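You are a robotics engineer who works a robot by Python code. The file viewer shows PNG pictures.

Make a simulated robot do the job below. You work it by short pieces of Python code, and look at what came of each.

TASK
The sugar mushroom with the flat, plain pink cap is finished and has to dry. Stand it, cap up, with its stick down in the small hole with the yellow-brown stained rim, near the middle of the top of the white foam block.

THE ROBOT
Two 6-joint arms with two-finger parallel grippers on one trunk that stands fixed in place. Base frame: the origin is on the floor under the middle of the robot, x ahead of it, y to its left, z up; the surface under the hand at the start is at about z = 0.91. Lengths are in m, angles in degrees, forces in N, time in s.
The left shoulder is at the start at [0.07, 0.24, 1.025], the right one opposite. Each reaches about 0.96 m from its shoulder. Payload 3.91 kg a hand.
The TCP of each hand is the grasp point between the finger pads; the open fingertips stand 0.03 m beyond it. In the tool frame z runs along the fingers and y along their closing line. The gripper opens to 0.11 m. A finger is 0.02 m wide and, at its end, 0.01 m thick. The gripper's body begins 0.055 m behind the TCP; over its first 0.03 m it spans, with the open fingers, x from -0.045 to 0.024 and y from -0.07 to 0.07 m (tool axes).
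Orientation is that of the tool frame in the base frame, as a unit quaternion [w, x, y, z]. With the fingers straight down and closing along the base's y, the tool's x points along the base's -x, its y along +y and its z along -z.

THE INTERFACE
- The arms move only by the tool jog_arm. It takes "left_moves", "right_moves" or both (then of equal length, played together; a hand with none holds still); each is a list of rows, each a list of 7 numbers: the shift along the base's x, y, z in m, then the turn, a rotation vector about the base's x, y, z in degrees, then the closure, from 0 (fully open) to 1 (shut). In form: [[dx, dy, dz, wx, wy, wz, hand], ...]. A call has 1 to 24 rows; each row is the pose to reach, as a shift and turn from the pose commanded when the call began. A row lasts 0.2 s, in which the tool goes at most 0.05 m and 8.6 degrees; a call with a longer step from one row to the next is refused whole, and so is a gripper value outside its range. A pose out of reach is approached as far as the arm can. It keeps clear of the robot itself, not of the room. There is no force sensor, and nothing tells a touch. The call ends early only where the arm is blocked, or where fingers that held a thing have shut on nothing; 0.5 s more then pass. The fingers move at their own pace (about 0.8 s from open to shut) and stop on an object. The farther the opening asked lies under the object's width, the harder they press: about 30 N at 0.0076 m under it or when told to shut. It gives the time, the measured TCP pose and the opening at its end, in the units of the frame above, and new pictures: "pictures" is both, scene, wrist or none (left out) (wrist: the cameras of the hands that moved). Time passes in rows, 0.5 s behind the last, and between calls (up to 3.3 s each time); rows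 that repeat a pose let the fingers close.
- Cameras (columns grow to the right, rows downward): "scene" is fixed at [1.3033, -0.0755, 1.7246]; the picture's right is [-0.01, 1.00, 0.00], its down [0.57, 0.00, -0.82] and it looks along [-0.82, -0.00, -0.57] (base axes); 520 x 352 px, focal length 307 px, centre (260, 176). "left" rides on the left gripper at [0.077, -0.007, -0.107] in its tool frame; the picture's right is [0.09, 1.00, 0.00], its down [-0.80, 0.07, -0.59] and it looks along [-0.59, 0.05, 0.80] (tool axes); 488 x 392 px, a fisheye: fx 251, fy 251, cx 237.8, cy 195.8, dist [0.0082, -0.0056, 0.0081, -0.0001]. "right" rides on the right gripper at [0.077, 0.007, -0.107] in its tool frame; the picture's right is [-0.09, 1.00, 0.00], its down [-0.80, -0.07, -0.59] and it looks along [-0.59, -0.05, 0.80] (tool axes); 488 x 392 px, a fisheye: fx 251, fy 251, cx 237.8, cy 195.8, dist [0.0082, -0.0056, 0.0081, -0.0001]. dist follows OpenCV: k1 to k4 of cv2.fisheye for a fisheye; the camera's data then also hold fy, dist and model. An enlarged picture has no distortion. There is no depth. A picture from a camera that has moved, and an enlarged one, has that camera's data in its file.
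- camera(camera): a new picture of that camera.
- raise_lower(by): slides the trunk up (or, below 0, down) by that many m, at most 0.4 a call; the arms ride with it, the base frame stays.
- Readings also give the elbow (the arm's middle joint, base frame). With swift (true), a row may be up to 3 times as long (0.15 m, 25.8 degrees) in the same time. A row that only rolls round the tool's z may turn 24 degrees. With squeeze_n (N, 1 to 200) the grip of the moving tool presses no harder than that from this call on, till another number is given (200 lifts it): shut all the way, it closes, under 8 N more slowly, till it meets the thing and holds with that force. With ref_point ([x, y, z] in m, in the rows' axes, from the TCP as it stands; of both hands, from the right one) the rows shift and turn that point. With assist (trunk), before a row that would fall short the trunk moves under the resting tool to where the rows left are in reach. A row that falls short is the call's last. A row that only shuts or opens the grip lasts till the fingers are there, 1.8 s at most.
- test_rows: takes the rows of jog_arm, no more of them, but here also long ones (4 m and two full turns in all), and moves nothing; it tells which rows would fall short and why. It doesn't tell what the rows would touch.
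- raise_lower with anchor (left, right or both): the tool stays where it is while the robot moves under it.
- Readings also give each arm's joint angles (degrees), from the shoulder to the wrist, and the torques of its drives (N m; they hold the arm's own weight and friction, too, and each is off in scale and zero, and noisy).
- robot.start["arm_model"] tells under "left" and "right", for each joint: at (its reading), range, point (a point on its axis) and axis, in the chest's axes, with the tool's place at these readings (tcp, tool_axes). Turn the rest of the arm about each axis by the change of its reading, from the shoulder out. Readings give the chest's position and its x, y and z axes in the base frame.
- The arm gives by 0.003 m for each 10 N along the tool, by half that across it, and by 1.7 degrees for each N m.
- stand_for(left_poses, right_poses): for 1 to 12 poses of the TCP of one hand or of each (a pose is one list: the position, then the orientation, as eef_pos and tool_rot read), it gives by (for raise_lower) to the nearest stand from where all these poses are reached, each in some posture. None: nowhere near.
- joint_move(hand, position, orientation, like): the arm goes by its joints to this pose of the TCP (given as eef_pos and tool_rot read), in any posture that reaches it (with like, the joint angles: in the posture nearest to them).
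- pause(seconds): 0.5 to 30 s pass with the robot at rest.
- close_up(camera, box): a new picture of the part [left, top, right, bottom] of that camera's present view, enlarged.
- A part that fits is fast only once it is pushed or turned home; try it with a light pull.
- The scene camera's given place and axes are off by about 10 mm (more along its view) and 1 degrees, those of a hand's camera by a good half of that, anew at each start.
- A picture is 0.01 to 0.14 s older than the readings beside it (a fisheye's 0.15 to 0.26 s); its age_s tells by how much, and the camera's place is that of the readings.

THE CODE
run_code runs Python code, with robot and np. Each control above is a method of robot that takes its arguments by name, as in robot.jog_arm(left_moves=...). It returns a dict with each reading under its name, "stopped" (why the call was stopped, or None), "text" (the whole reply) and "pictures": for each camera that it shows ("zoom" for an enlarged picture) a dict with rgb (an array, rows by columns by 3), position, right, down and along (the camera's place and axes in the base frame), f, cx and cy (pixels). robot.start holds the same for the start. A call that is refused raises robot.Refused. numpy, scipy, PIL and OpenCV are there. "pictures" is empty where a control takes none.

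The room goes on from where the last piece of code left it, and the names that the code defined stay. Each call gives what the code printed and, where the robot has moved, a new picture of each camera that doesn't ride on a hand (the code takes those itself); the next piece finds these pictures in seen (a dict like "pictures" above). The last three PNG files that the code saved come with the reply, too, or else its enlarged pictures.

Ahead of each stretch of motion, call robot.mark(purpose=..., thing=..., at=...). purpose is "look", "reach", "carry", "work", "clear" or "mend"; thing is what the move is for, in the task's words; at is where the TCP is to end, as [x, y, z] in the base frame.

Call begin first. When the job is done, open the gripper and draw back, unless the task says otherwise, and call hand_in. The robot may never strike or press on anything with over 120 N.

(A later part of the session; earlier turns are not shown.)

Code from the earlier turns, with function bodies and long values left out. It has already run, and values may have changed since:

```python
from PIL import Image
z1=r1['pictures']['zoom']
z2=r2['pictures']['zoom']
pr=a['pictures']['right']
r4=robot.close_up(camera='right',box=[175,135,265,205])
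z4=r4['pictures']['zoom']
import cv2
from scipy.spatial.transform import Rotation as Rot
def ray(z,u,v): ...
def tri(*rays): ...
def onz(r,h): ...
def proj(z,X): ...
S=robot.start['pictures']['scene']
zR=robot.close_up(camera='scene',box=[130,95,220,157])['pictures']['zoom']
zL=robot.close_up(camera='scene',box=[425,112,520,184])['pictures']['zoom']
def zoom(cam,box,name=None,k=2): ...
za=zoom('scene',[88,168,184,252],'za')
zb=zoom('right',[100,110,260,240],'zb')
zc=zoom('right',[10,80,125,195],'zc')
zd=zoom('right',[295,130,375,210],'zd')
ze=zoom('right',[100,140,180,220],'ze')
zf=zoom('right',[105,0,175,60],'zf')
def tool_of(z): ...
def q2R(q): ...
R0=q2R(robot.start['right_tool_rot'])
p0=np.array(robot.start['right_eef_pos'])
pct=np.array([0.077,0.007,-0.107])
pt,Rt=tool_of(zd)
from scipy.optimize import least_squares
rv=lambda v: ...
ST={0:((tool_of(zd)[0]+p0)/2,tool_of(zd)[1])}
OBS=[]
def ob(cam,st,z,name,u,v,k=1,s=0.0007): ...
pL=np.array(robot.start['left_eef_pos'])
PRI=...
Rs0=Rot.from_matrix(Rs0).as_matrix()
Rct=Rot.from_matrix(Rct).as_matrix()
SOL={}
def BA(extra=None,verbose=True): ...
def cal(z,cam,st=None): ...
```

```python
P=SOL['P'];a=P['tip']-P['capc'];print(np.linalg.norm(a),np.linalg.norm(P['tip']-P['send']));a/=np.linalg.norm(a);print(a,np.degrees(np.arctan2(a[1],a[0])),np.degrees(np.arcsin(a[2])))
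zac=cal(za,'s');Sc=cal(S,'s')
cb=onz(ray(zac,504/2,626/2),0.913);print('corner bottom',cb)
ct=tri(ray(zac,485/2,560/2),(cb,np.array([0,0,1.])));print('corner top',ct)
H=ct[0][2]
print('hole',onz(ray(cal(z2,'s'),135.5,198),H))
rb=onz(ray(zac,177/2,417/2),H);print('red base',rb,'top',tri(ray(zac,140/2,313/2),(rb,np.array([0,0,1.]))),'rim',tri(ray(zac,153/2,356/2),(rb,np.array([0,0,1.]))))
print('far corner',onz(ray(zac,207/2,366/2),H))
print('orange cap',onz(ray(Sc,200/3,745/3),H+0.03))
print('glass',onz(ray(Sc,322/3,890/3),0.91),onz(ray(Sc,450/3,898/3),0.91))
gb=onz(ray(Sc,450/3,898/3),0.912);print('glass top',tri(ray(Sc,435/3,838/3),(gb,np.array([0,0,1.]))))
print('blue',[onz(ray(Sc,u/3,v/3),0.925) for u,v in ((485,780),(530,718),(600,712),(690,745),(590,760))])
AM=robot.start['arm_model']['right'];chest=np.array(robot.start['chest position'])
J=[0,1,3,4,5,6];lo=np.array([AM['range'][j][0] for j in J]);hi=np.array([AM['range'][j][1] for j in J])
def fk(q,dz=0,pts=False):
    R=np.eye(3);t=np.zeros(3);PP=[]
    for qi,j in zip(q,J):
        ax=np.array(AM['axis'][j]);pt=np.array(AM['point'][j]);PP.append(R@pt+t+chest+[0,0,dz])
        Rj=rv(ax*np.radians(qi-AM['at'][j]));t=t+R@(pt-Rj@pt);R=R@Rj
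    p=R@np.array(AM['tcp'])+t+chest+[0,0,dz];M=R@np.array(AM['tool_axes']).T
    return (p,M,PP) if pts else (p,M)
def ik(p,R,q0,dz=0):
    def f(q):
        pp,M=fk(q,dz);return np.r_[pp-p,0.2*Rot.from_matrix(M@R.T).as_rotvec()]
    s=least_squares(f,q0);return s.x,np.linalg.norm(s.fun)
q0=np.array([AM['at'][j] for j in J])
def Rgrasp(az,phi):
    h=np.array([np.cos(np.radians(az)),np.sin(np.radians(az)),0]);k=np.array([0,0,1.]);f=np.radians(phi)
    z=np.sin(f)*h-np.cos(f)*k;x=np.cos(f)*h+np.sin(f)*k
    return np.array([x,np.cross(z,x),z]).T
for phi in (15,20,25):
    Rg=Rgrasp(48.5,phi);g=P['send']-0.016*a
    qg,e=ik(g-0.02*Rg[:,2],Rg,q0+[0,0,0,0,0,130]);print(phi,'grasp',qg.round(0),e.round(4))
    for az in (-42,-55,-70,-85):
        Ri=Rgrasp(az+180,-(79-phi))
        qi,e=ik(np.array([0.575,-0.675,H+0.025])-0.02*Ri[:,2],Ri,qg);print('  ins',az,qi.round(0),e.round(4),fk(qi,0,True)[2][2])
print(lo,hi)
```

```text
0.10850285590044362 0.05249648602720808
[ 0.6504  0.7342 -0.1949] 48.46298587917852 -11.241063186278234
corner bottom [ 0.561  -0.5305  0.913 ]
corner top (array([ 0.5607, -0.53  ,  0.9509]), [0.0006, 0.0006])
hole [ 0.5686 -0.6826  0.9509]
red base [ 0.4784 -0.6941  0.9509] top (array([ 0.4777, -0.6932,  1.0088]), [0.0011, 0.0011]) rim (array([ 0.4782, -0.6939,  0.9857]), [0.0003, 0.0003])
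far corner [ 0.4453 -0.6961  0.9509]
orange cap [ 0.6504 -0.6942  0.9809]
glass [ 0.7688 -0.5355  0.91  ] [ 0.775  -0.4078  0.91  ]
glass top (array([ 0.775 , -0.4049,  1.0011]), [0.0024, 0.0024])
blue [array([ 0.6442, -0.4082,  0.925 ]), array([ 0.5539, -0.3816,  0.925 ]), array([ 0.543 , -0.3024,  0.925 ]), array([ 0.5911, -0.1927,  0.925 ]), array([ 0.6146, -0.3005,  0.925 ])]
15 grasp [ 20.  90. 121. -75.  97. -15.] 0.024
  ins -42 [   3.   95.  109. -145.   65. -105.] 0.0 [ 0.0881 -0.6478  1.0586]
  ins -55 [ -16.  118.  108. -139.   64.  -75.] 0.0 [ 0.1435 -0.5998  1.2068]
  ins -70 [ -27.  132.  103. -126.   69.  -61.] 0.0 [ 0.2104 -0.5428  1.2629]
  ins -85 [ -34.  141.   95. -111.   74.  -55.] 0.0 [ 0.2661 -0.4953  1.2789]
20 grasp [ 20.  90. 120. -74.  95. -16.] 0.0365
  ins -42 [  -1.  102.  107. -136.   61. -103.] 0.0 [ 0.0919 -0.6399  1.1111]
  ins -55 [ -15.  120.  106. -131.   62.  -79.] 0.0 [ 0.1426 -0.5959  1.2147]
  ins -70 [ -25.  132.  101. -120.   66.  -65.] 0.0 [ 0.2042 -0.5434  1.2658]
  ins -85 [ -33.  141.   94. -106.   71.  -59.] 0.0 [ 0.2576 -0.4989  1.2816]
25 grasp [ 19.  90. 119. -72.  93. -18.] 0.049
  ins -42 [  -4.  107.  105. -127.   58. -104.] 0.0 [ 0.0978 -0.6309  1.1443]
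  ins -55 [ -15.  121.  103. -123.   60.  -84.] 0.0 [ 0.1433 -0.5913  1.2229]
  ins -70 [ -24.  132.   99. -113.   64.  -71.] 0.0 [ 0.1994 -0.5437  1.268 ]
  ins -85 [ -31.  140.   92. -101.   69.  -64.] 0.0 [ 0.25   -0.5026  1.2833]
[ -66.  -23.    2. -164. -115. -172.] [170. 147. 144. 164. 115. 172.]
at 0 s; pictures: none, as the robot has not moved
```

```python
for dz in (-0.08,-0.10,-0.12,-0.14):
  for phi in (22,):
    Rg=Rgrasp(48.5,phi);g=P['send']-0.016*a
    qg,e=ik(g-0.02*Rg[:,2],Rg,q0+[0,0,0,0,0,130],dz);print(dz,phi,'grasp',qg.round(0),e.round(4),fk(qg,dz,True)[2][2])
    for az in (-60,-70):
        Ri=Rgrasp(az+180,-(79-phi))
        for h in (0.025,0.12):
            qi,e=ik(np.array([0.569,-0.683,H+h])-0.02*Ri[:,2],Ri,qg,dz);print('  ins',az,h,qi.round(0),e.round(4),fk(qi,dz,True)[2][2])
def R2q(R):
    q=Rot.from_matrix(R).as_quat();return [q[3],q[0],q[1],q[2]]
Ri=Rgrasp(-65+180,-57)
print(robot.stand_for(right_poses=[list(map(float,list(g-0.02*Rg[:,2])+R2q(Rg))),list(map(float,list(np.array([0.569,-0.683,H+0.025])-0.02*Ri[:,2])+R2q(Ri))),list(map(float,list(np.array([0.569,-0.683,H+0.12])-0.02*Ri[:,2])+R2q(Ri)))])['text'])
```

```text
-0.08 22 grasp [ 33.  90. 117. -67. 101. -15.] 0.0181 [ 0.0867 -0.6491  0.9558]
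  ins -60 0.025 [ -11.  127.  101. -116.   63.  -87.] 0.0 [ 0.1344 -0.5675  1.1829]
  ins -60 0.12 [  -7.  134.   93. -103.   62.  -98.] 0.0 [ 0.1229 -0.5317  1.2282]
  ins -70 0.025 [ -17.  133.   97. -110.   67.  -79.] 0.0 [ 0.1691 -0.5367  1.2099]
  ins -70 0.12 [ -12.  139.   90. -100.   67.  -90.] 0.0 [ 0.1535 -0.5057  1.2459]
-0.1 22 grasp [ 35.  90. 116. -66. 102. -15.] 0.0105 [ 0.0861 -0.6491  0.9367]
  ins -60 0.025 [ -10.  128.   99. -114.   63.  -89.] 0.0 [ 0.1312 -0.5608  1.1727]
  ins -60 0.12 [  -6.  136.   92. -100.   62. -100.] 0.0 [ 0.1218 -0.5232  1.2169]
  ins -70 0.025 [ -15.  135.   96. -108.   67.  -81.] 0.0 [ 0.1648 -0.531   1.1978]
  ins -70 0.12 [-11. 141.  88. -97.  67. -93.] 0.0 [ 0.1518 -0.4983  1.2328]
-0.12 22 grasp [ 38.  90. 115. -65. 104. -15.] 0.0023 [ 0.0855 -0.6491  0.9175]
  ins -60 0.025 [  -9.  130.   98. -111.   63.  -91.] 0.0 [ 0.1284 -0.5536  1.1624]
  ins -60 0.12 [  -6.  138.   89.  -97.   62. -103.] 0.0 [ 0.1212 -0.5146  1.2052]
  ins -70 0.025 [ -14.  136.   95. -106.   67.  -83.] 0.0 [ 0.161  -0.5248  1.1855]
  ins -70 0.12 [-11. 142.  86. -95.  67. -96.] 0.0 [ 0.1508 -0.4908  1.2193]
-0.14 22 grasp [ 30. 104. 114. -57.  92. -22.] 0.0 [ 0.0382 -0.6375  0.9788]
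  ins -60 0.025 [  -8.  132.   96. -108.   63.  -93.] 0.0 [ 0.126 -0.546  1.152]
  ins -60 0.12 [  -6.  139.   87.  -95.   62. -105.] 0.0 [ 0.1213 -0.5058  1.193 ]
  ins -70 0.025 [ -13.  137.   93. -104.   67.  -86.] 0.0 [ 0.1578 -0.5181  1.1732]
  ins -70 0.12 [-11. 143.  84. -93.  67. -98.] 0.0 [ 0.1504 -0.4831  1.2054]
by: -0.2
at 0 s; pictures: scene
```

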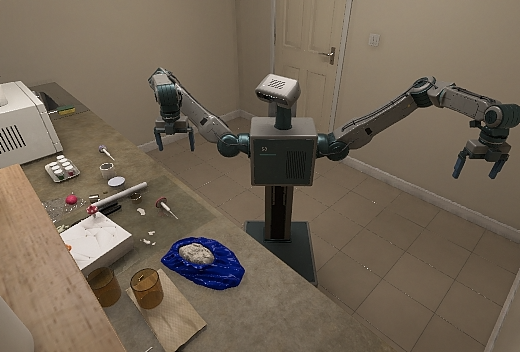

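```python
e1,e2=onz(ray(Sc,137,145),0.912),onz(ray(Sc,390,352),0.912);ed=(e2-e1)/np.linalg.norm(e2-e1);en=np.array([ed[1],-ed[0],0]);print(e1,e2,en)
def dcounter(p):
    s=(p-e1)@en;h=p[2]-0.912
    return h if s>0 else np.hypot(s,max(h,0))
def clr(q,dz):
    PP=fk(q,dz,True)[2];ch=[PP[1],PP[2],PP[3],PP[4]]
    return [round(min(dcounter(ch[i]+(ch[i+1]-ch[i])*t) for t in np.linspace(0,1,30)),3) for i in range(3)]
for phi in (14,18):
  for dz in (-0.14,-0.17,-0.2,-0.23,0.3,0.36,0.4):
    Rg=Rgrasp(48.5,phi)
    qg,e=ik(g-0.02*Rg[:,2],Rg,q0+[0 if dz<0 else -70,0,0,0,0,130],dz);print(dz,phi,'grasp',qg.round(0),e.round(4),fk(qg,dz,True)[2][2],np.array(clr(qg,dz)))
    for az in (-62,):
        Ri=Rgrasp(az+180,-(79-phi))
        for h in (0.022,0.10):
            qi,e=ik(np.array([0.569,-0.683,H+h])-0.02*Ri[:,2],Ri,np.array([-10 if dz<0 else -50,130,95,-110,60,-90]),dz);print('      ins',az,h,qi.round(0),e.round(4),np.array(clr(qi,dz)))
```

```text
[-0.1307 -0.7639  0.912 ] [0.91   0.2396 0.912 ] [ 0.6941 -0.7199  0.    ]
-0.14 14 grasp [ 19. 118. 113. -51.  86. -28.] 0.0 [ 0.0245 -0.6017  1.0723] [0.13  0.161 0.187]
      ins -62 0.022 [  -9.  131.  100. -120.   66.  -83.] 0.0 [0.148 0.216 0.15 ]
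      ins -62 0.1 [  -6.  137.   94. -110.   63.  -92.] 0.0 [0.17  0.266 0.228]
-0.17 14 grasp [ 18. 124. 110. -45.  85. -32.] 0.0 [ 0.0172 -0.5794  1.0787] [0.136 0.169 0.192]
      ins -62 0.022 [  -8.  133.   98. -116.   65.  -87.] 0.0 [0.137 0.205 0.15 ]
      ins -62 0.1 [  -6.  140.   91. -106.   63.  -96.] 0.0 [0.159 0.252 0.228]
-0.2 14 grasp [ 17. 129. 106. -40.  85. -36.] 0.0 [ 0.0127 -0.5575  1.0779] [0.139 0.173 0.192]
      ins -62 0.022 [  -7.  136.   96. -112.   64.  -90.] 0.0 [0.126 0.195 0.15 ]
      ins -62 0.1 [  -5.  142.   87. -101.   62. -100.] 0.0 [0.149 0.233 0.228]
-0.23 14 grasp [ 16. 134. 102. -36.  87. -39.] 0.0 [ 0.0106 -0.5364  1.072 ] [0.141 0.173 0.189]
      ins -62 0.022 [  -6.  138.   93. -108.   63.  -94.] 0.0 [0.117 0.183 0.15 ]
      ins -62 0.1 [  -6.  144.   83.  -97.   61. -105.] 0.0 [0.139 0.214 0.228]
0.3 14 grasp [-41. 100. 118. -99.  36. -15.] 0.0 [ 0.1339 -0.6422  1.3684] [0.44  0.378 0.221]
      ins -62 0.022 [ -71.  138.   93. -152.   60.  -18.] 0.0 [0.451 0.385 0.15 ]
      ins -62 0.1 [ -57.  131.  100. -151.   63.  -30.] 0.0 [0.468 0.445 0.228]
0.36 14 grasp [ -62.  119.  112. -110.   11.    5.] 0.0 [ 0.2539 -0.5982  1.4603] [0.51  0.442 0.221]
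      ins -62 0.022 [ -82.  143.   86. -151.   58.  -10.] 0.0 [0.488 0.39  0.15 ]
      ins -62 0.1 [ -68.  136.   95. -152.   61.  -20.] 0.0 [0.515 0.46  0.228]
0.4 14 grasp [ -72.  127.  108. -173.    5.   72.] 0.0 [ 0.3081 -0.5686  1.4813] [0.541 0.456 0.221]
      ins -62 0.022 [ -89.  146.   81. -149.   56.   -6.] 0.0 [0.5   0.391 0.15 ]
      ins -62 0.1 [ -75.  140.   91. -151.   60.  -15.] 0.0 [0.543 0.465 0.228]
-0.14 18 grasp [ 24. 112. 113. -53.  88. -26.] 0.0 [ 0.0259 -0.6196  1.0329] [0.101 0.121 0.158]
      ins -62 0.022 [  -9.  132.   98. -114.   64.  -87.] 0.0 [0.151 0.223 0.163]
      ins -62 0.1 [  -6.  138.   92. -103.   63.  -97.] 0.0 [0.171 0.273 0.241]
-0.17 18 grasp [ 22. 119. 110. -46.  85. -30.] 0.0 [ 0.0144 -0.5964  1.0496] [0.116 0.139 0.17 ]
      ins -62 0.022 [  -8.  134.   96. -110.   64.  -91.] 0.0 [0.139 0.213 0.163]
      ins -62 0.1 [  -6.  140.   88.  -99.   62. -101.] 0.0 [0.16  0.255 0.241]
-0.2 18 grasp [ 20. 125. 107. -41.  85. -34.] 0.0 [ 0.0079 -0.5736  1.055 ] [0.124 0.149 0.175]
      ins -62 0.022 [  -7.  136.   93. -106.   63.  -94.] 0.0 [0.129 0.202 0.163]
      ins -62 0.1 [  -6.  143.   85.  -95.   62. -105.] 0.0 [0.15  0.236 0.241]
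-0.23 18 grasp [ 18. 130. 103. -36.  86. -38.] 0.0 [ 0.0046 -0.5515  1.0534] [0.129 0.153 0.175]
      ins -62 0.022 [  -6.  139.   90. -102.   63.  -98.] 0.0 [0.12  0.188 0.163]
      ins -62 0.1 [  -6.  145.   80.  -91.   62. -109.] 0.0 [0.14  0.216 0.234]
0.3 18 grasp [ -34.   90.  117. -100.   43.  -22.] 0.0039 [ 0.0863 -0.6491  1.3138] [0.402 0.339 0.216]
      ins -62 0.022 [ -69.  137.   93. -150.   56.  -21.] 0.0 [0.454 0.395 0.163]
      ins -62 0.1 [ -55.  130.  100. -148.   59.  -34.] 0.0 [0.469 0.454 0.241]
0.36 18 grasp [ -61.  115.  112. -106.    9.   -2.] 0.0 [ 0.2332 -0.6097  1.4519] [0.507 0.435 0.217]
      ins -62 0.022 [ -80.  141.   87. -150.   54.  -13.] 0.0 [0.493 0.401 0.163]
      ins -62 0.1 [ -66.  135.   95. -150.   57.  -24.] 0.0 [0.517 0.47  0.241]
0.4 18 grasp [-72. 124. 107. -41.  -4. -62.] 0.0 [ 0.2941 -0.579   1.4765] [0.539 0.452 0.217]
      ins -62 0.022 [ -87.  144.   81. -149.   52.   -8.] 0.0 [0.512 0.403 0.163]
      ins -62 0.1 [ -73.  138.   91. -150.   55.  -18.] 0.0 [0.546 0.476 0.241]
at 0 s; pictures: none, as the robot has not moved
```

```python
CMD=dict(p=SOL['st'][0][0].copy(),R=R0.copy(),c=0.0)
def ease(n,f=0.25):
    t=(np.arange(n)+0.5)/n;v=np.minimum(1,np.minimum(t,1-t)/f);s=np.cumsum(v);return s/s[-1]
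def mkrows(poses):
    return [list(map(float,np.r_[p-CMD['p'],np.degrees(Rot.from_matrix(R@CMD['R'].T).as_rotvec()),c])) for p,R,c in poses]
def line(p,R,c,n,f=0.25):
    w=Rot.from_matrix(R@CMD['R'].T).as_rotvec()
    return [(CMD['p']+(p-CMD['p'])*s,rv(w*s)@CMD['R'],CMD['c']+(c-CMD['c'])*s) for s in ease(n,f)]
def go(poses,**kw):
    r=robot.jog_arm(right_moves=mkrows(poses),**kw)
    CMD.update(p=poses[-1][0].copy(),R=poses[-1][1].copy(),c=poses[-1][2]);rep(r);return r
def rep(r):
    print('stopped',r['stopped'],'pos',r['right_eef_pos'],'cmd',CMD['p'],'rot err',np.degrees(Rot.from_matrix(q2R(r['right_tool_rot'])@CMD['R'].T).as_rotvec()),'gap',r['right_finger_gap'])
    print(r['right_joint angles'],r['right_joint torques'],r['right_elbow'],r['chest position'],r['time_s'])
Rg=Rgrasp(48.5,16);pg=g-0.02*Rg[:,2];ppre=pg-0.045*Rg[:,2]
path=line(ppre+[0,0,0.17],Rg,0.6,20,0.2)
print(ppre,robot.test_rows(right_moves=mkrows(path))['text'])
q=q0
for p,R,c in path[::3]:
    q,e=ik(p,R,q);print(q.round(0),e.round(4))
```

```text
[ 0.3854 -0.4699  0.9915] every row is in reach
[  31.  133.  121.  -40.   98. -157.] 0.0
[  29.  132.  118.  -39.   98. -142.] 0.0
[  26.  130.  114.  -38.   98. -120.] 0.0
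[ 24. 128. 111. -38.  96. -97.] 0.0
[ 22. 127. 108. -38.  94. -74.] 0.0
[ 21. 127. 106. -39.  90. -51.] 0.0
[ 20. 127. 105. -40.  88. -37.] 0.0
at 0 s; pictures: scene
```

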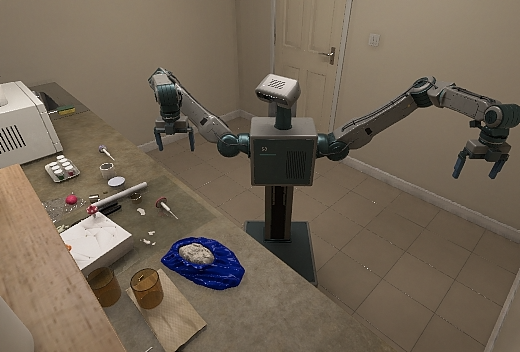

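```python
THING='sugar mushroom with the flat, plain pink cap'
robot.mark(purpose='reach',thing=THING,at=list(map(float,pg)))
r=go(path,pictures='wrist');rd1=r
w1=robot.camera(camera='right')['pictures']['right']
Image.fromarray(w1['rgb']).resize((976,784),Image.BICUBIC).save('w1.png')
print(tool_of(w1)[0],tool_of(r['pictures']['right'])[0])
```

```text
stopped None pos [0.3852, -0.4706, 1.162] cmd [ 0.3854 -0.4699  1.1615] rot err [0.0259 0.1246 0.145 ] gap 0.043
[20.4, 127.1, 0.0, 104.6, -40.1, 88.3, -35.9] [4.67, 16.33, -0.17, -5.6, 0.2, -0.16, -0.02] [0.0032, -0.5675, 1.2648] [0.0013, 0.0012, 1.0246] 5.8
[ 0.384  -0.47    1.1619] [ 0.384  -0.47    1.1619]
at 6 s; pictures: scene, w1.png
```

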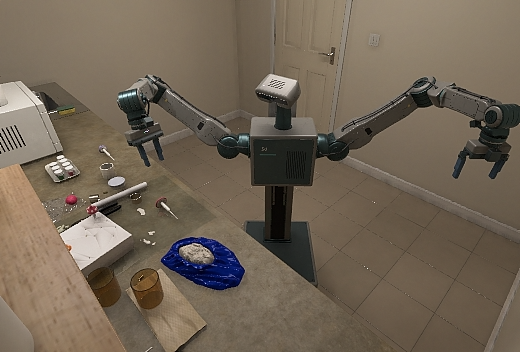

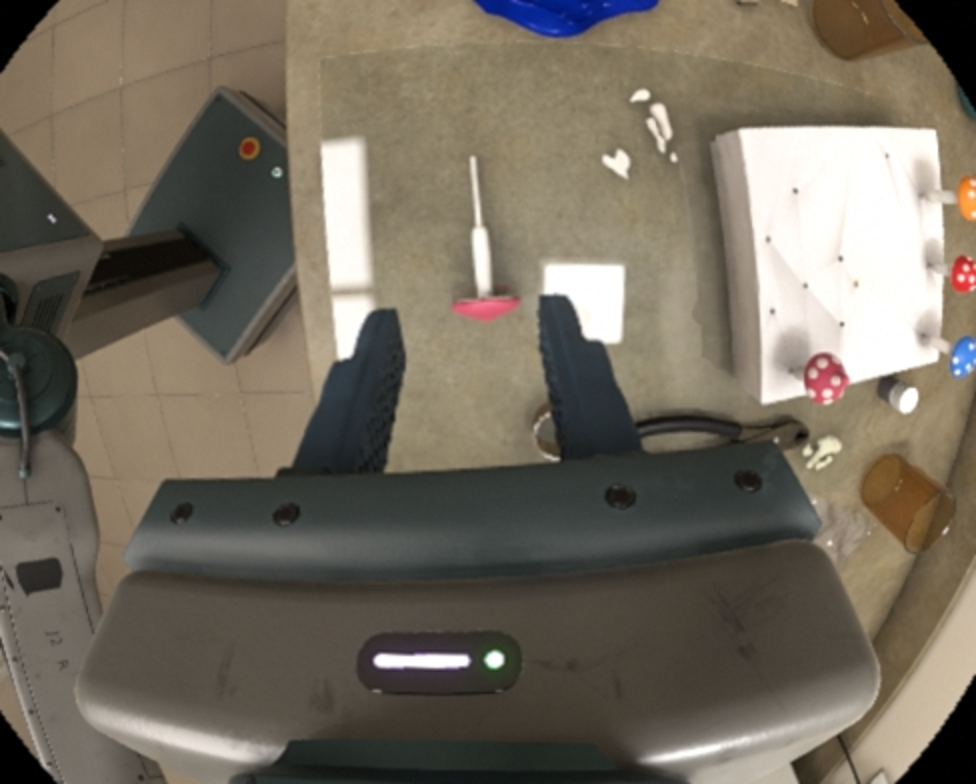

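```python
y1=zoom('right',[195,70,290,165],'y1')
y2=zoom('right',[368,85,448,175],'y2')
y3=zoom('right',[285,35,385,115],'y3')
```

```text
at 6 s; pictures: y1.png, y2.png, y3.png
```

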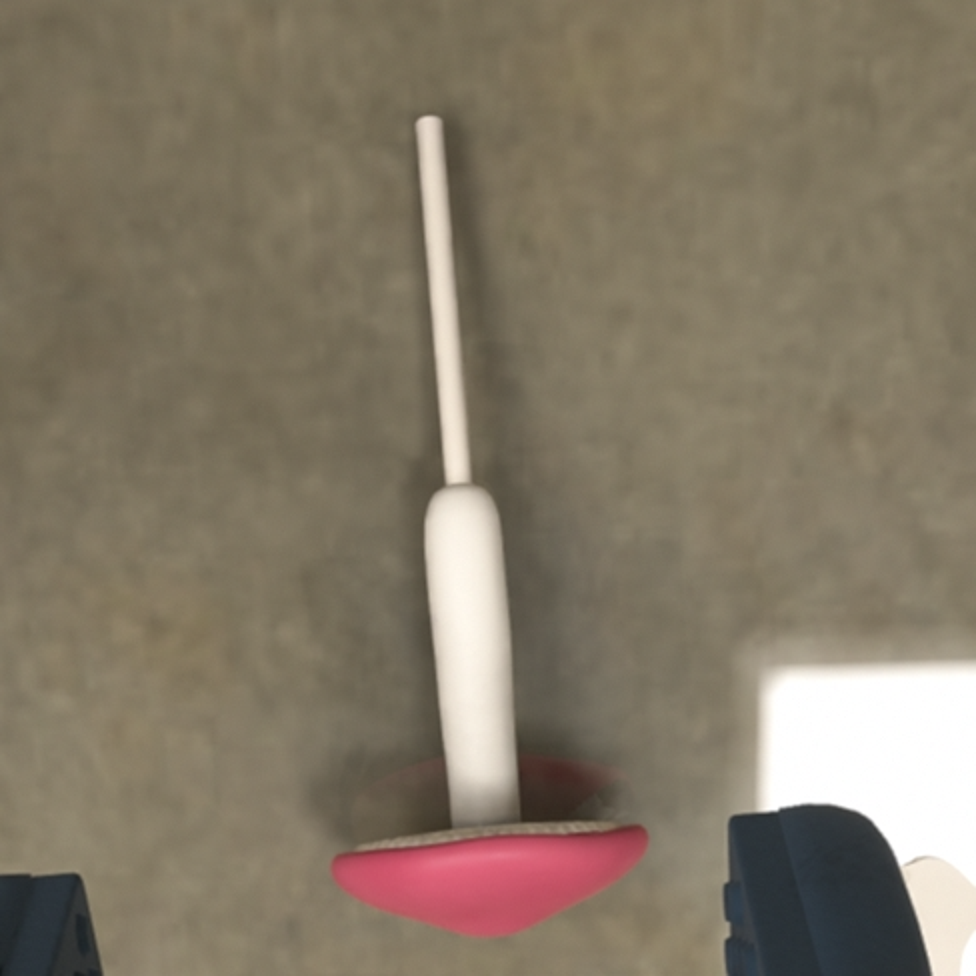

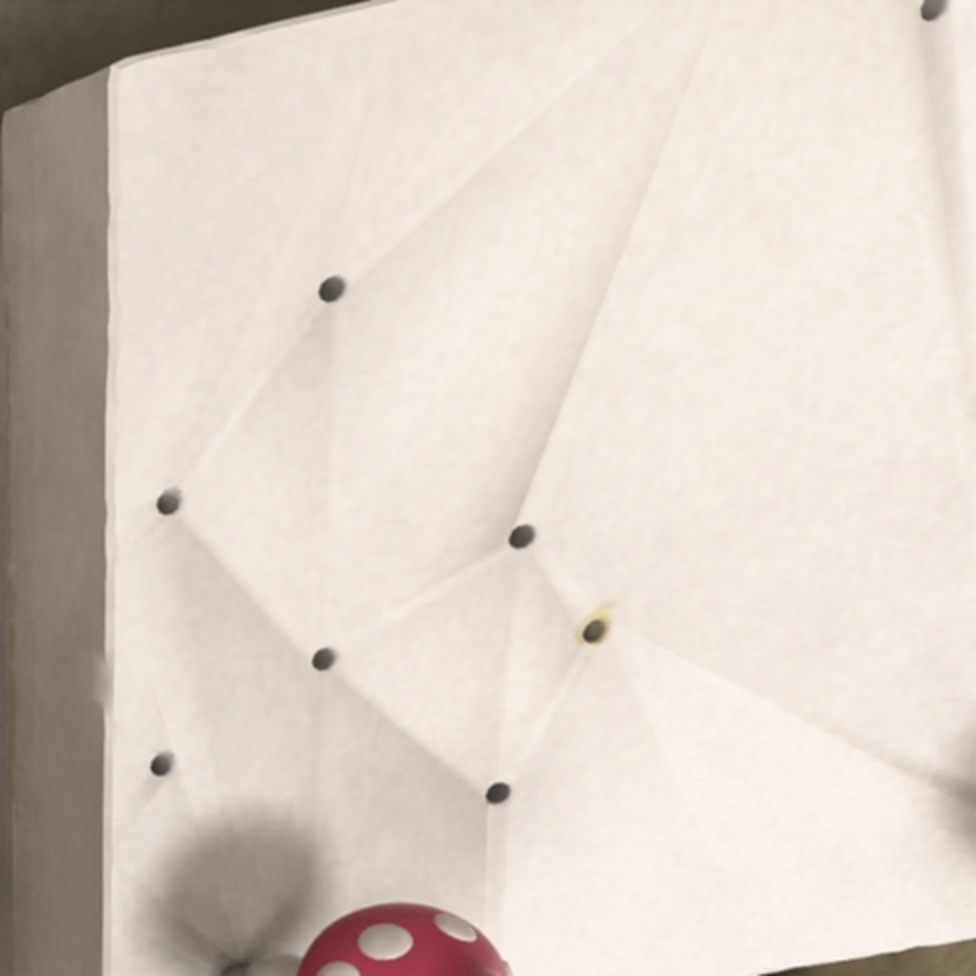

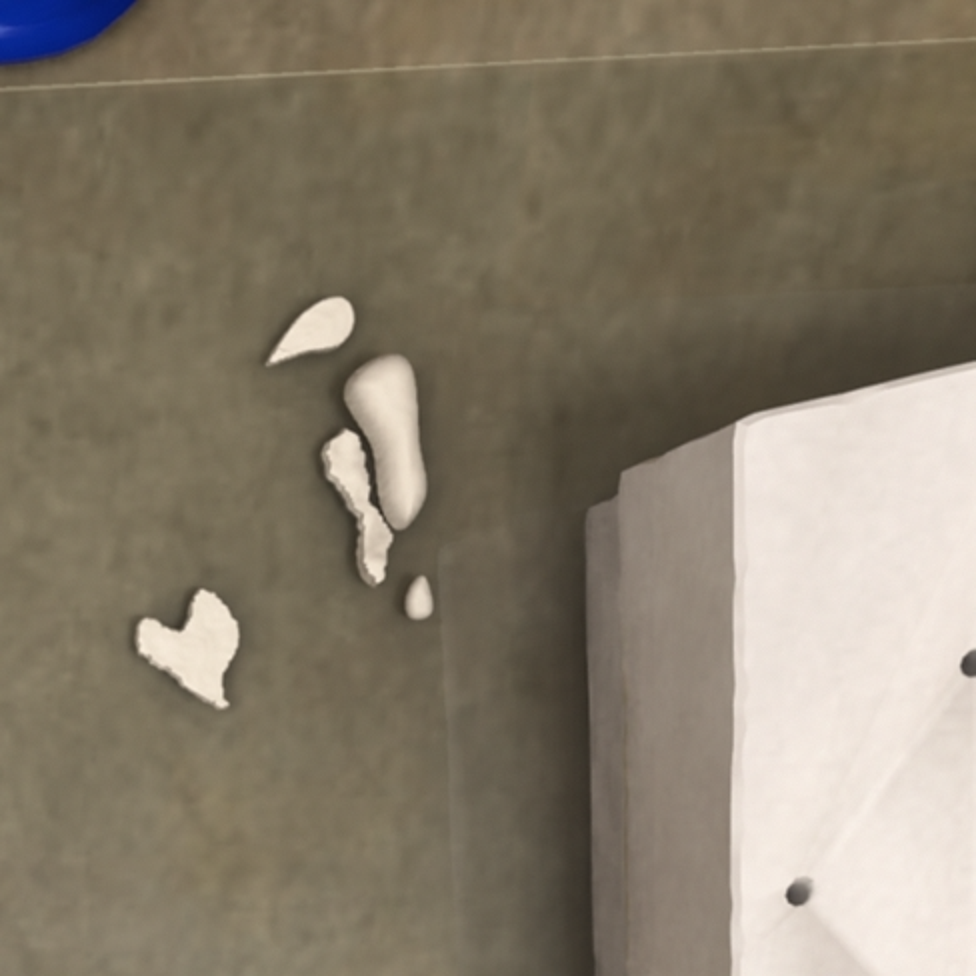

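```python
def station(i,z,r):
    pt,Rt=tool_of(z)
    Rm=Rot.from_matrix([Rt,q2R(r['right_tool_rot'])]).mean().as_matrix()
    ST[i]=((pt+np.array(r['right_eef_pos']))/2,Rm)
def holec(z,u,v,rad=14,th=0.75):
    G=z['rgb'][:,:,0].astype(float);u0,v0=int(u),int(v)
    a0,b0=max(0,u0-rad),max(0,v0-rad)
    W=G[b0:v0+rad+1,a0:u0+rad+1];bg=np.percentile(W,80);mn=W.min()
    W4=cv2.resize(W,None,fx=4,fy=4,interpolation=cv2.INTER_CUBIC)
    m=(W4<mn+th*(bg-mn)).astype(np.uint8)
    cs,_=cv2.findContours(m,cv2.RETR_EXTERNAL,cv2.CHAIN_APPROX_NONE);c=max(cs,key=cv2.contourArea)
    (x,y),(A,B),ang=cv2.fitEllipse(c)
    return a0+(x+0.5)/4,b0+(y+0.5)/4,A/4,B/4
station(1,y1,rd1)
hs=dict(hY=((135.5,198),(594,630)),hA=((222,198),(522,536)),hB=((131,127),(498,793)),hC=((300,107),(324,659)),hD=((362,33),(162,764)),hE=((455,100),(169,502)),hF=((433,198),(332,289)))
for n,(s,w) in hs.items():
    c1=holec(z2,*s);c2=holec(y2,w[0]/2,w[1]/2);print(n,np.array(c1),np.array(c2))
    ob('s',0,z2,n,c1[0],c1[1],1,.0003);ob('r',1,y2,n,c2[0],c2[1],1,.0003)
ob('r',1,y1,'tip',429,118,2,.0004);ob('r',1,y1,'send',457.5,485,2,.0005);ob('r',1,y1,'capc',490,853,2,.001)
ob('r',1,y3,'scrap1',225,707,2,.0007)
ob('r',1,y3,'drop',268,364,2,.0007);ob('s',0,za,'drop',682,620,2,.001)
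ob('r',1,y3,'bead',419,598,2,.0007);ob('s',0,za,'bead',559,606,2,.001)
BA()
P=SOL['P'];a=P['tip']-P['capc'];print(np.linalg.norm(a),np.linalg.norm(P['tip']-P['send']));a/=np.linalg.norm(a);print(a,np.degrees(np.arctan2(a[1],a[0])),np.degrees(np.arcsin(a[2])))
yc=cal(y1,'r',1)
for n,w in (('tip',25.5),('send',77),('capc',318)): print(n,w/2/yc['f']*((P[n]-yc['position'])@yc['along']))
```

```text
hY [135.7156 197.9457   9.707   17.8954] [297.4105 315.8828  10.8411  14.3176]
hA [222.729  197.6288   9.3459  19.4546] [260.9185 268.4962  11.3516  14.8017]
hB [131.9829 126.9624   9.4866  19.1274] [248.9676 396.9485  10.5589  13.9307]
hC [300.4269 107.9821   9.7914  16.3331] [162.0324 329.8744  11.0637  13.3427]
hD [362.5435  32.8347  10.0576  16.0025] [ 81.1307 382.4232  10.9787  13.6394]
hE [455.4394 100.4433  10.4331  16.3988] [ 84.5973 251.3108  11.5362  14.6615]
hF [433.6979 197.8961  10.0428  16.5711] [166.096  144.8233  12.0716  15.1982]
cost 5.293420572271352 scene [-0.0098  0.001  -0.0125] [-0.1363 -0.3715  0.9317] hand [ 0.0005  0.0026 -0.0023] [0.1333 0.048  0.4703]
st 0 [ 0.0001 -0.     -0.0002] [-0.0026  0.0033 -0.0223]
st 1 [-0.0001 -0.      0.0002] [ 0.0153  0.0038 -0.0131]
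L1 [0.4484 0.5638 1.1186] +- [0.0017 0.0016 0.0015] [np.float64(0.1)]
L2 [0.4484 0.6743 1.1191] +- [0.0017 0.0016 0.0015] [np.float64(0.1)]
L3 [0.4294 0.6749 1.1185] +- [0.0017 0.0016 0.0015] [np.float64(0.2)]
T:f++ [0.0097 0.0551 0.0298] +- [0.0004 0.0004 0.0005] [np.float64(0.1)]
T:f+- [ 0.0097 -0.0551  0.0299] +- [0.0004 0.0004 0.0004] [np.float64(0.1), np.float64(0.6)]
T:f-+ [-0.0097  0.0552  0.0301] +- [0.0004 0.0004 0.0004] [np.float64(0.1), np.float64(0.5)]
T:f-- [-0.0098 -0.0552  0.0301] +- [0.0004 0.0004 0.0004] [np.float64(0.1), np.float64(0.2)]
bead [ 0.5507 -0.5104  0.9136] +- [0.0013 0.0013 0.0018] [np.float64(0.1), np.float64(0.2)]
capc [ 0.3711 -0.4863  0.9353] +- [0.0012 0.0011 0.0021] [np.float64(0.4), np.float64(0.4), np.float64(0.3)]
drop [ 0.5564 -0.4574  0.9124] +- [0.0012 0.0012 0.0018] [np.float64(0.0), np.float64(0.0)]
hA [ 0.589  -0.639   0.9722] +- [0.0014 0.0013 0.0014] [np.float64(0.0), np.float64(0.0)]
hB [ 0.5604 -0.6806  0.9724] +- [0.0015 0.0014 0.0015] [np.float64(0.0), np.float64(0.0)]
hC [ 0.5512 -0.6325  0.9723] +- [0.0014 0.0012 0.0014] [np.float64(0.0), np.float64(0.0)]
hD [ 0.5178 -0.6275  0.9725] +- [0.0013 0.0012 0.0014] [np.float64(0.1), np.float64(0.1)]
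hE [ 0.5471 -0.5857  0.9724] +- [0.0012 0.0011 0.0014] [np.float64(0.1), np.float64(0.1)]
hF [ 0.5879 -0.5756  0.9721] +- [0.0013 0.0012 0.0014] [np.float64(0.0), np.float64(0.0)]
hY [ 0.5896 -0.6652  0.9722] +- [0.0015 0.0014 0.0015] [np.float64(0.0), np.float64(0.0)]
lid [ 0.2293 -0.7215  0.9334] +- [0.002  0.0025 0.0027] [np.float64(0.3), np.float64(0.3)]
matc [ 0.1453 -0.5401  0.9132] +- [0.0015 0.0016 0.0029] [np.float64(0.6), np.float64(0.3)]
olive [ 0.2815 -0.753   0.9121] +- [0.002  0.0025 0.0026] [np.float64(0.4), np.float64(0.4)]
ring [ 0.3363 -0.5991  0.9378] +- [0.0013 0.0014 0.0018] [np.float64(0.0), np.float64(0.0)]
scrap1 [ 0.5117 -0.4975  0.913 ] +- [0.0011 0.0011 0.0017] [np.float64(0.3), np.float64(0.2), np.float64(0.1)]
send [ 0.4071 -0.4451  0.9251] +- [0.0009 0.0009 0.0016] [np.float64(0.1), np.float64(0.3), np.float64(0.1)]
tip [ 0.4413 -0.4065  0.9141] +- [0.0009 0.0009 0.0015] [np.float64(0.2), np.float64(0.1), np.float64(0.1)]
0.10842438809596737 0.05277000076282399
[ 0.6477  0.7364 -0.1953] 48.66795420059459 -11.261189260675737
tip 0.0038031011160358638
send 0.011747326914585247
capc 0.04985225848694833
at 6 s; pictures: none, as the robot has not moved
```

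```python
robot.mark(purpose='reach',thing=THING,at=list(map(float,pg)))
r=robot.raise_lower(by=-0.17);CMD['p']=CMD['p']+[0,0,-0.17];rep(r);rd2=r
w2=robot.camera(camera='right')['pictures']['right']
Image.fromarray(w2['rgb']).resize((976,784),Image.BICUBIC).save('w2.png')
wc=cal(w2,'r');t_,c_=proj(wc,P['tip']),proj(wc,P['capc']);print(t_,c_)
m=(t_+c_)/2;hh=abs(t_[1]-c_[1])/2+18
x1=zoom('right',[m[0]-hh,max(0,m[1]-hh),m[0]+hh,m[1]+hh],'x1')
x2=zoom('scene',[125,170,205,225],'x2')
for n in ('tip','send','capc'): print(n,2*proj(cal(x1,'r'),P[n]))
```

```text
stopped None pos [0.3862, -0.4704, 0.9935] cmd [ 0.3854 -0.4699  0.9915] rot err [0.0259 0.1246 0.145 ] gap 0.043
[20.4, 127.2, 0.0, 104.6, -40.1, 88.2, -35.9] [4.09, 16.64, 0.06, -5.3, 0.17, -0.31, 0.04] [0.0008, -0.5649, 1.0962] [0.0005, 0.0008, 0.8552] 8.3
[229.4372  58.3434] [241.5748 192.1684]
tip [457.5312 169.1962]
send [488.4769 533.7041]
capc [520.3489 885.94  ]
at 8 s; pictures: scene, w2.png, x1.png, x2.png
```

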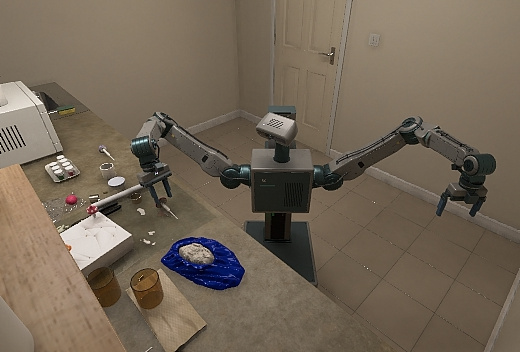

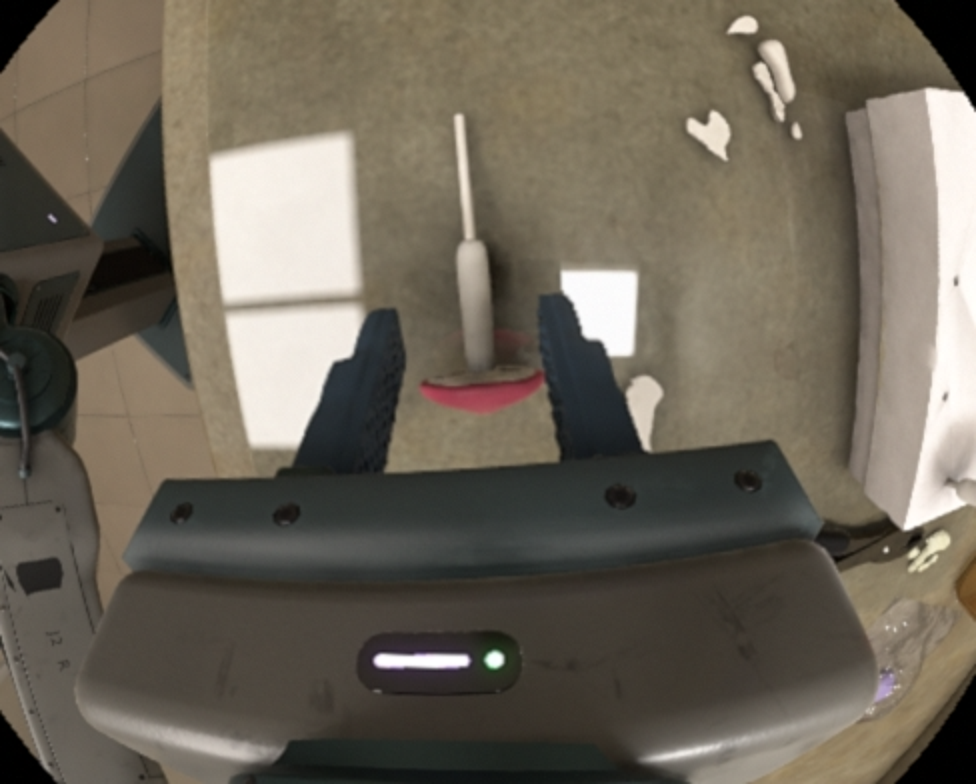

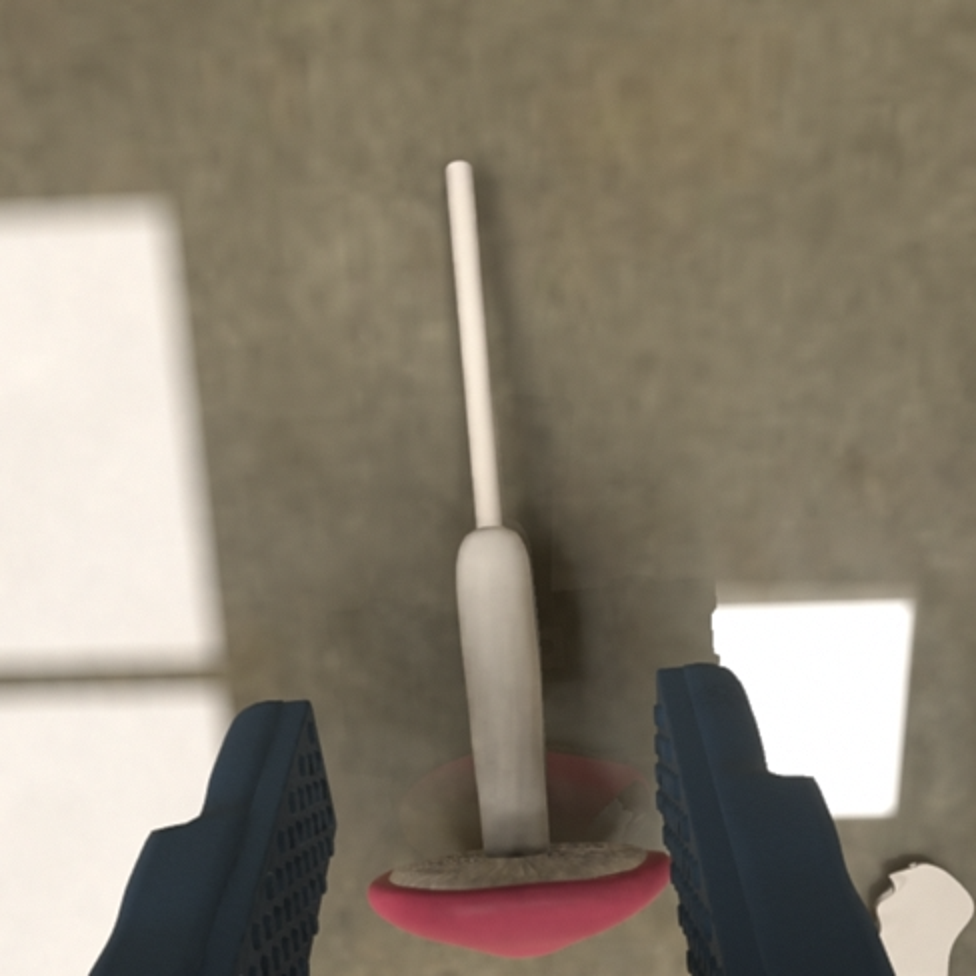

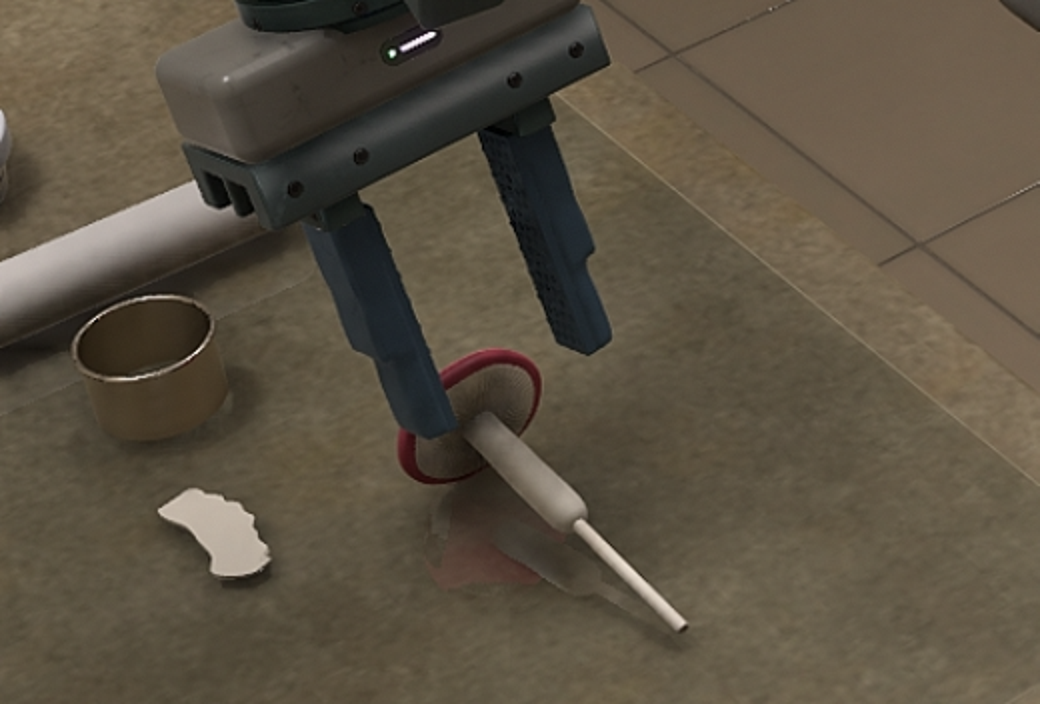

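```python
station(2,x1,rd2)
ob('r',2,x1,'tip',459,163,2,.0003);ob('r',2,x1,'send',489,527,2,.0004);ob('r',2,x1,'capc',522,883,2,.001)
PRI['T:g++']=([0.0097,0.0218,0.03],0.0005);PRI['T:g+-']=([0.0097,-0.0218,0.03],0.0005)
ob('r',2,x1,'T:g++',658,669,2,.0003);ob('r',2,x1,'T:g+-',310,700,2,.0003)
ob('s',2,x2,'T:g++',457,427,2,.0006);ob('s',2,x2,'T:g+-',588,355,2,.0006)
ob('r',2,w2,'scrap1',728,160,2,.001);ob('r',2,w2,'bead',797,131,2,.001)
BA(verbose=False);P=SOL['P'];pt,Rt=SOL['st'][2]
print(SOL['pc'],pt,CMD['p'],ST[2][0],tool_of(x1)[0])
a=P['tip']-P['capc'];a/=np.linalg.norm(a);g=P['send']-0.018*a
for n in ('tip','send','capc','hY','T:g++','T:g+-','scrap1'): print(n,P[n],Rt.T@(P[n]-pt))
gt=Rt.T@(g-pt);print('g',g,gt)
d=Rt@(gt-[0,0,0.020]);print(d,'lowest finger corner',pt+d+Rt@[-0.01,0,0.03])
```

```text
[ 0.0776  0.0093 -0.1093] [ 0.3849 -0.47    0.9939] [ 0.3854 -0.4699  0.9915] [ 0.3854 -0.4699  0.9939] [ 0.3847 -0.4694  0.9943]
tip [ 0.4419 -0.4065  0.9145] [0.0602 0.0008 0.0998]
send [ 0.4078 -0.445   0.9255] [0.0138 0.0008 0.0751]
capc [ 0.3717 -0.4863  0.9356] [-0.0362  0.001   0.0503]
hY [ 0.59   -0.6649  0.9727] [-0.0156  0.2828  0.0172]
T:g++ [0.0096 0.0222 0.0301] [-0.1495 -0.6058  0.9605]
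T:g+- [ 0.0096 -0.0221  0.0299] [-0.1814 -0.5765  0.9515]
scrap1 [ 0.5121 -0.4974  0.9136] [0.0392 0.1136 0.0946]
g [ 0.3962 -0.4583  0.929 ] [-0.0022  0.0008  0.0669]
[ 0.0077  0.0076 -0.0457] lowest finger corner [ 0.3916 -0.4634  0.9166]
at 8 s; pictures: none, as the robot has not moved
```

```python
pg=CMD['p']+d
path=line(pg,CMD['R'],0.72,5,0.35);path.append((pg,CMD['R'],1.0))
print(robot.test_rows(right_moves=mkrows(path))['text'])
robot.mark(purpose='reach',thing=THING,at=list(map(float,pt+d)))
r=go(path,squeeze_n=8);rd3=r
w3=robot.camera(camera='right')['pictures']['right']
Image.fromarray(w3['rgb']).resize((976,784),Image.BICUBIC).save('w3.png')
x3=zoom('right',[140,45,330,235],'x3')
x4=zoom('scene',[135,180,200,224],'x4')
for n in ('tip','send','capc'): print(n,2*proj(cal(x3,'r'),P[n]),2*proj(cal(x4,'s'),P[n]))
```

```text
every row is in reach
stopped None pos [0.3928, -0.4628, 0.9474] cmd [ 0.393  -0.4624  0.9459] rot err [-0.1241  0.1815  0.1371] gap 0.0108
[20.6, 120.9, 0.0, 110.0, -46.3, 85.9, -30.8] [4.5, 17.03, -0.12, -5.18, 0.21, -0.22, -0.04] [0.015, -0.5916, 1.0634] [0.0005, 0.0006, 0.8552] 11.5
tip [440.1134 139.2292] [683.5332 626.4512]
send [475.7838 555.2322] [551.7553 493.8142]
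capc [512.3132 947.9579] [416.4771 363.0614]
at 11 s; pictures: scene, w3.png, x3.png, x4.png
```

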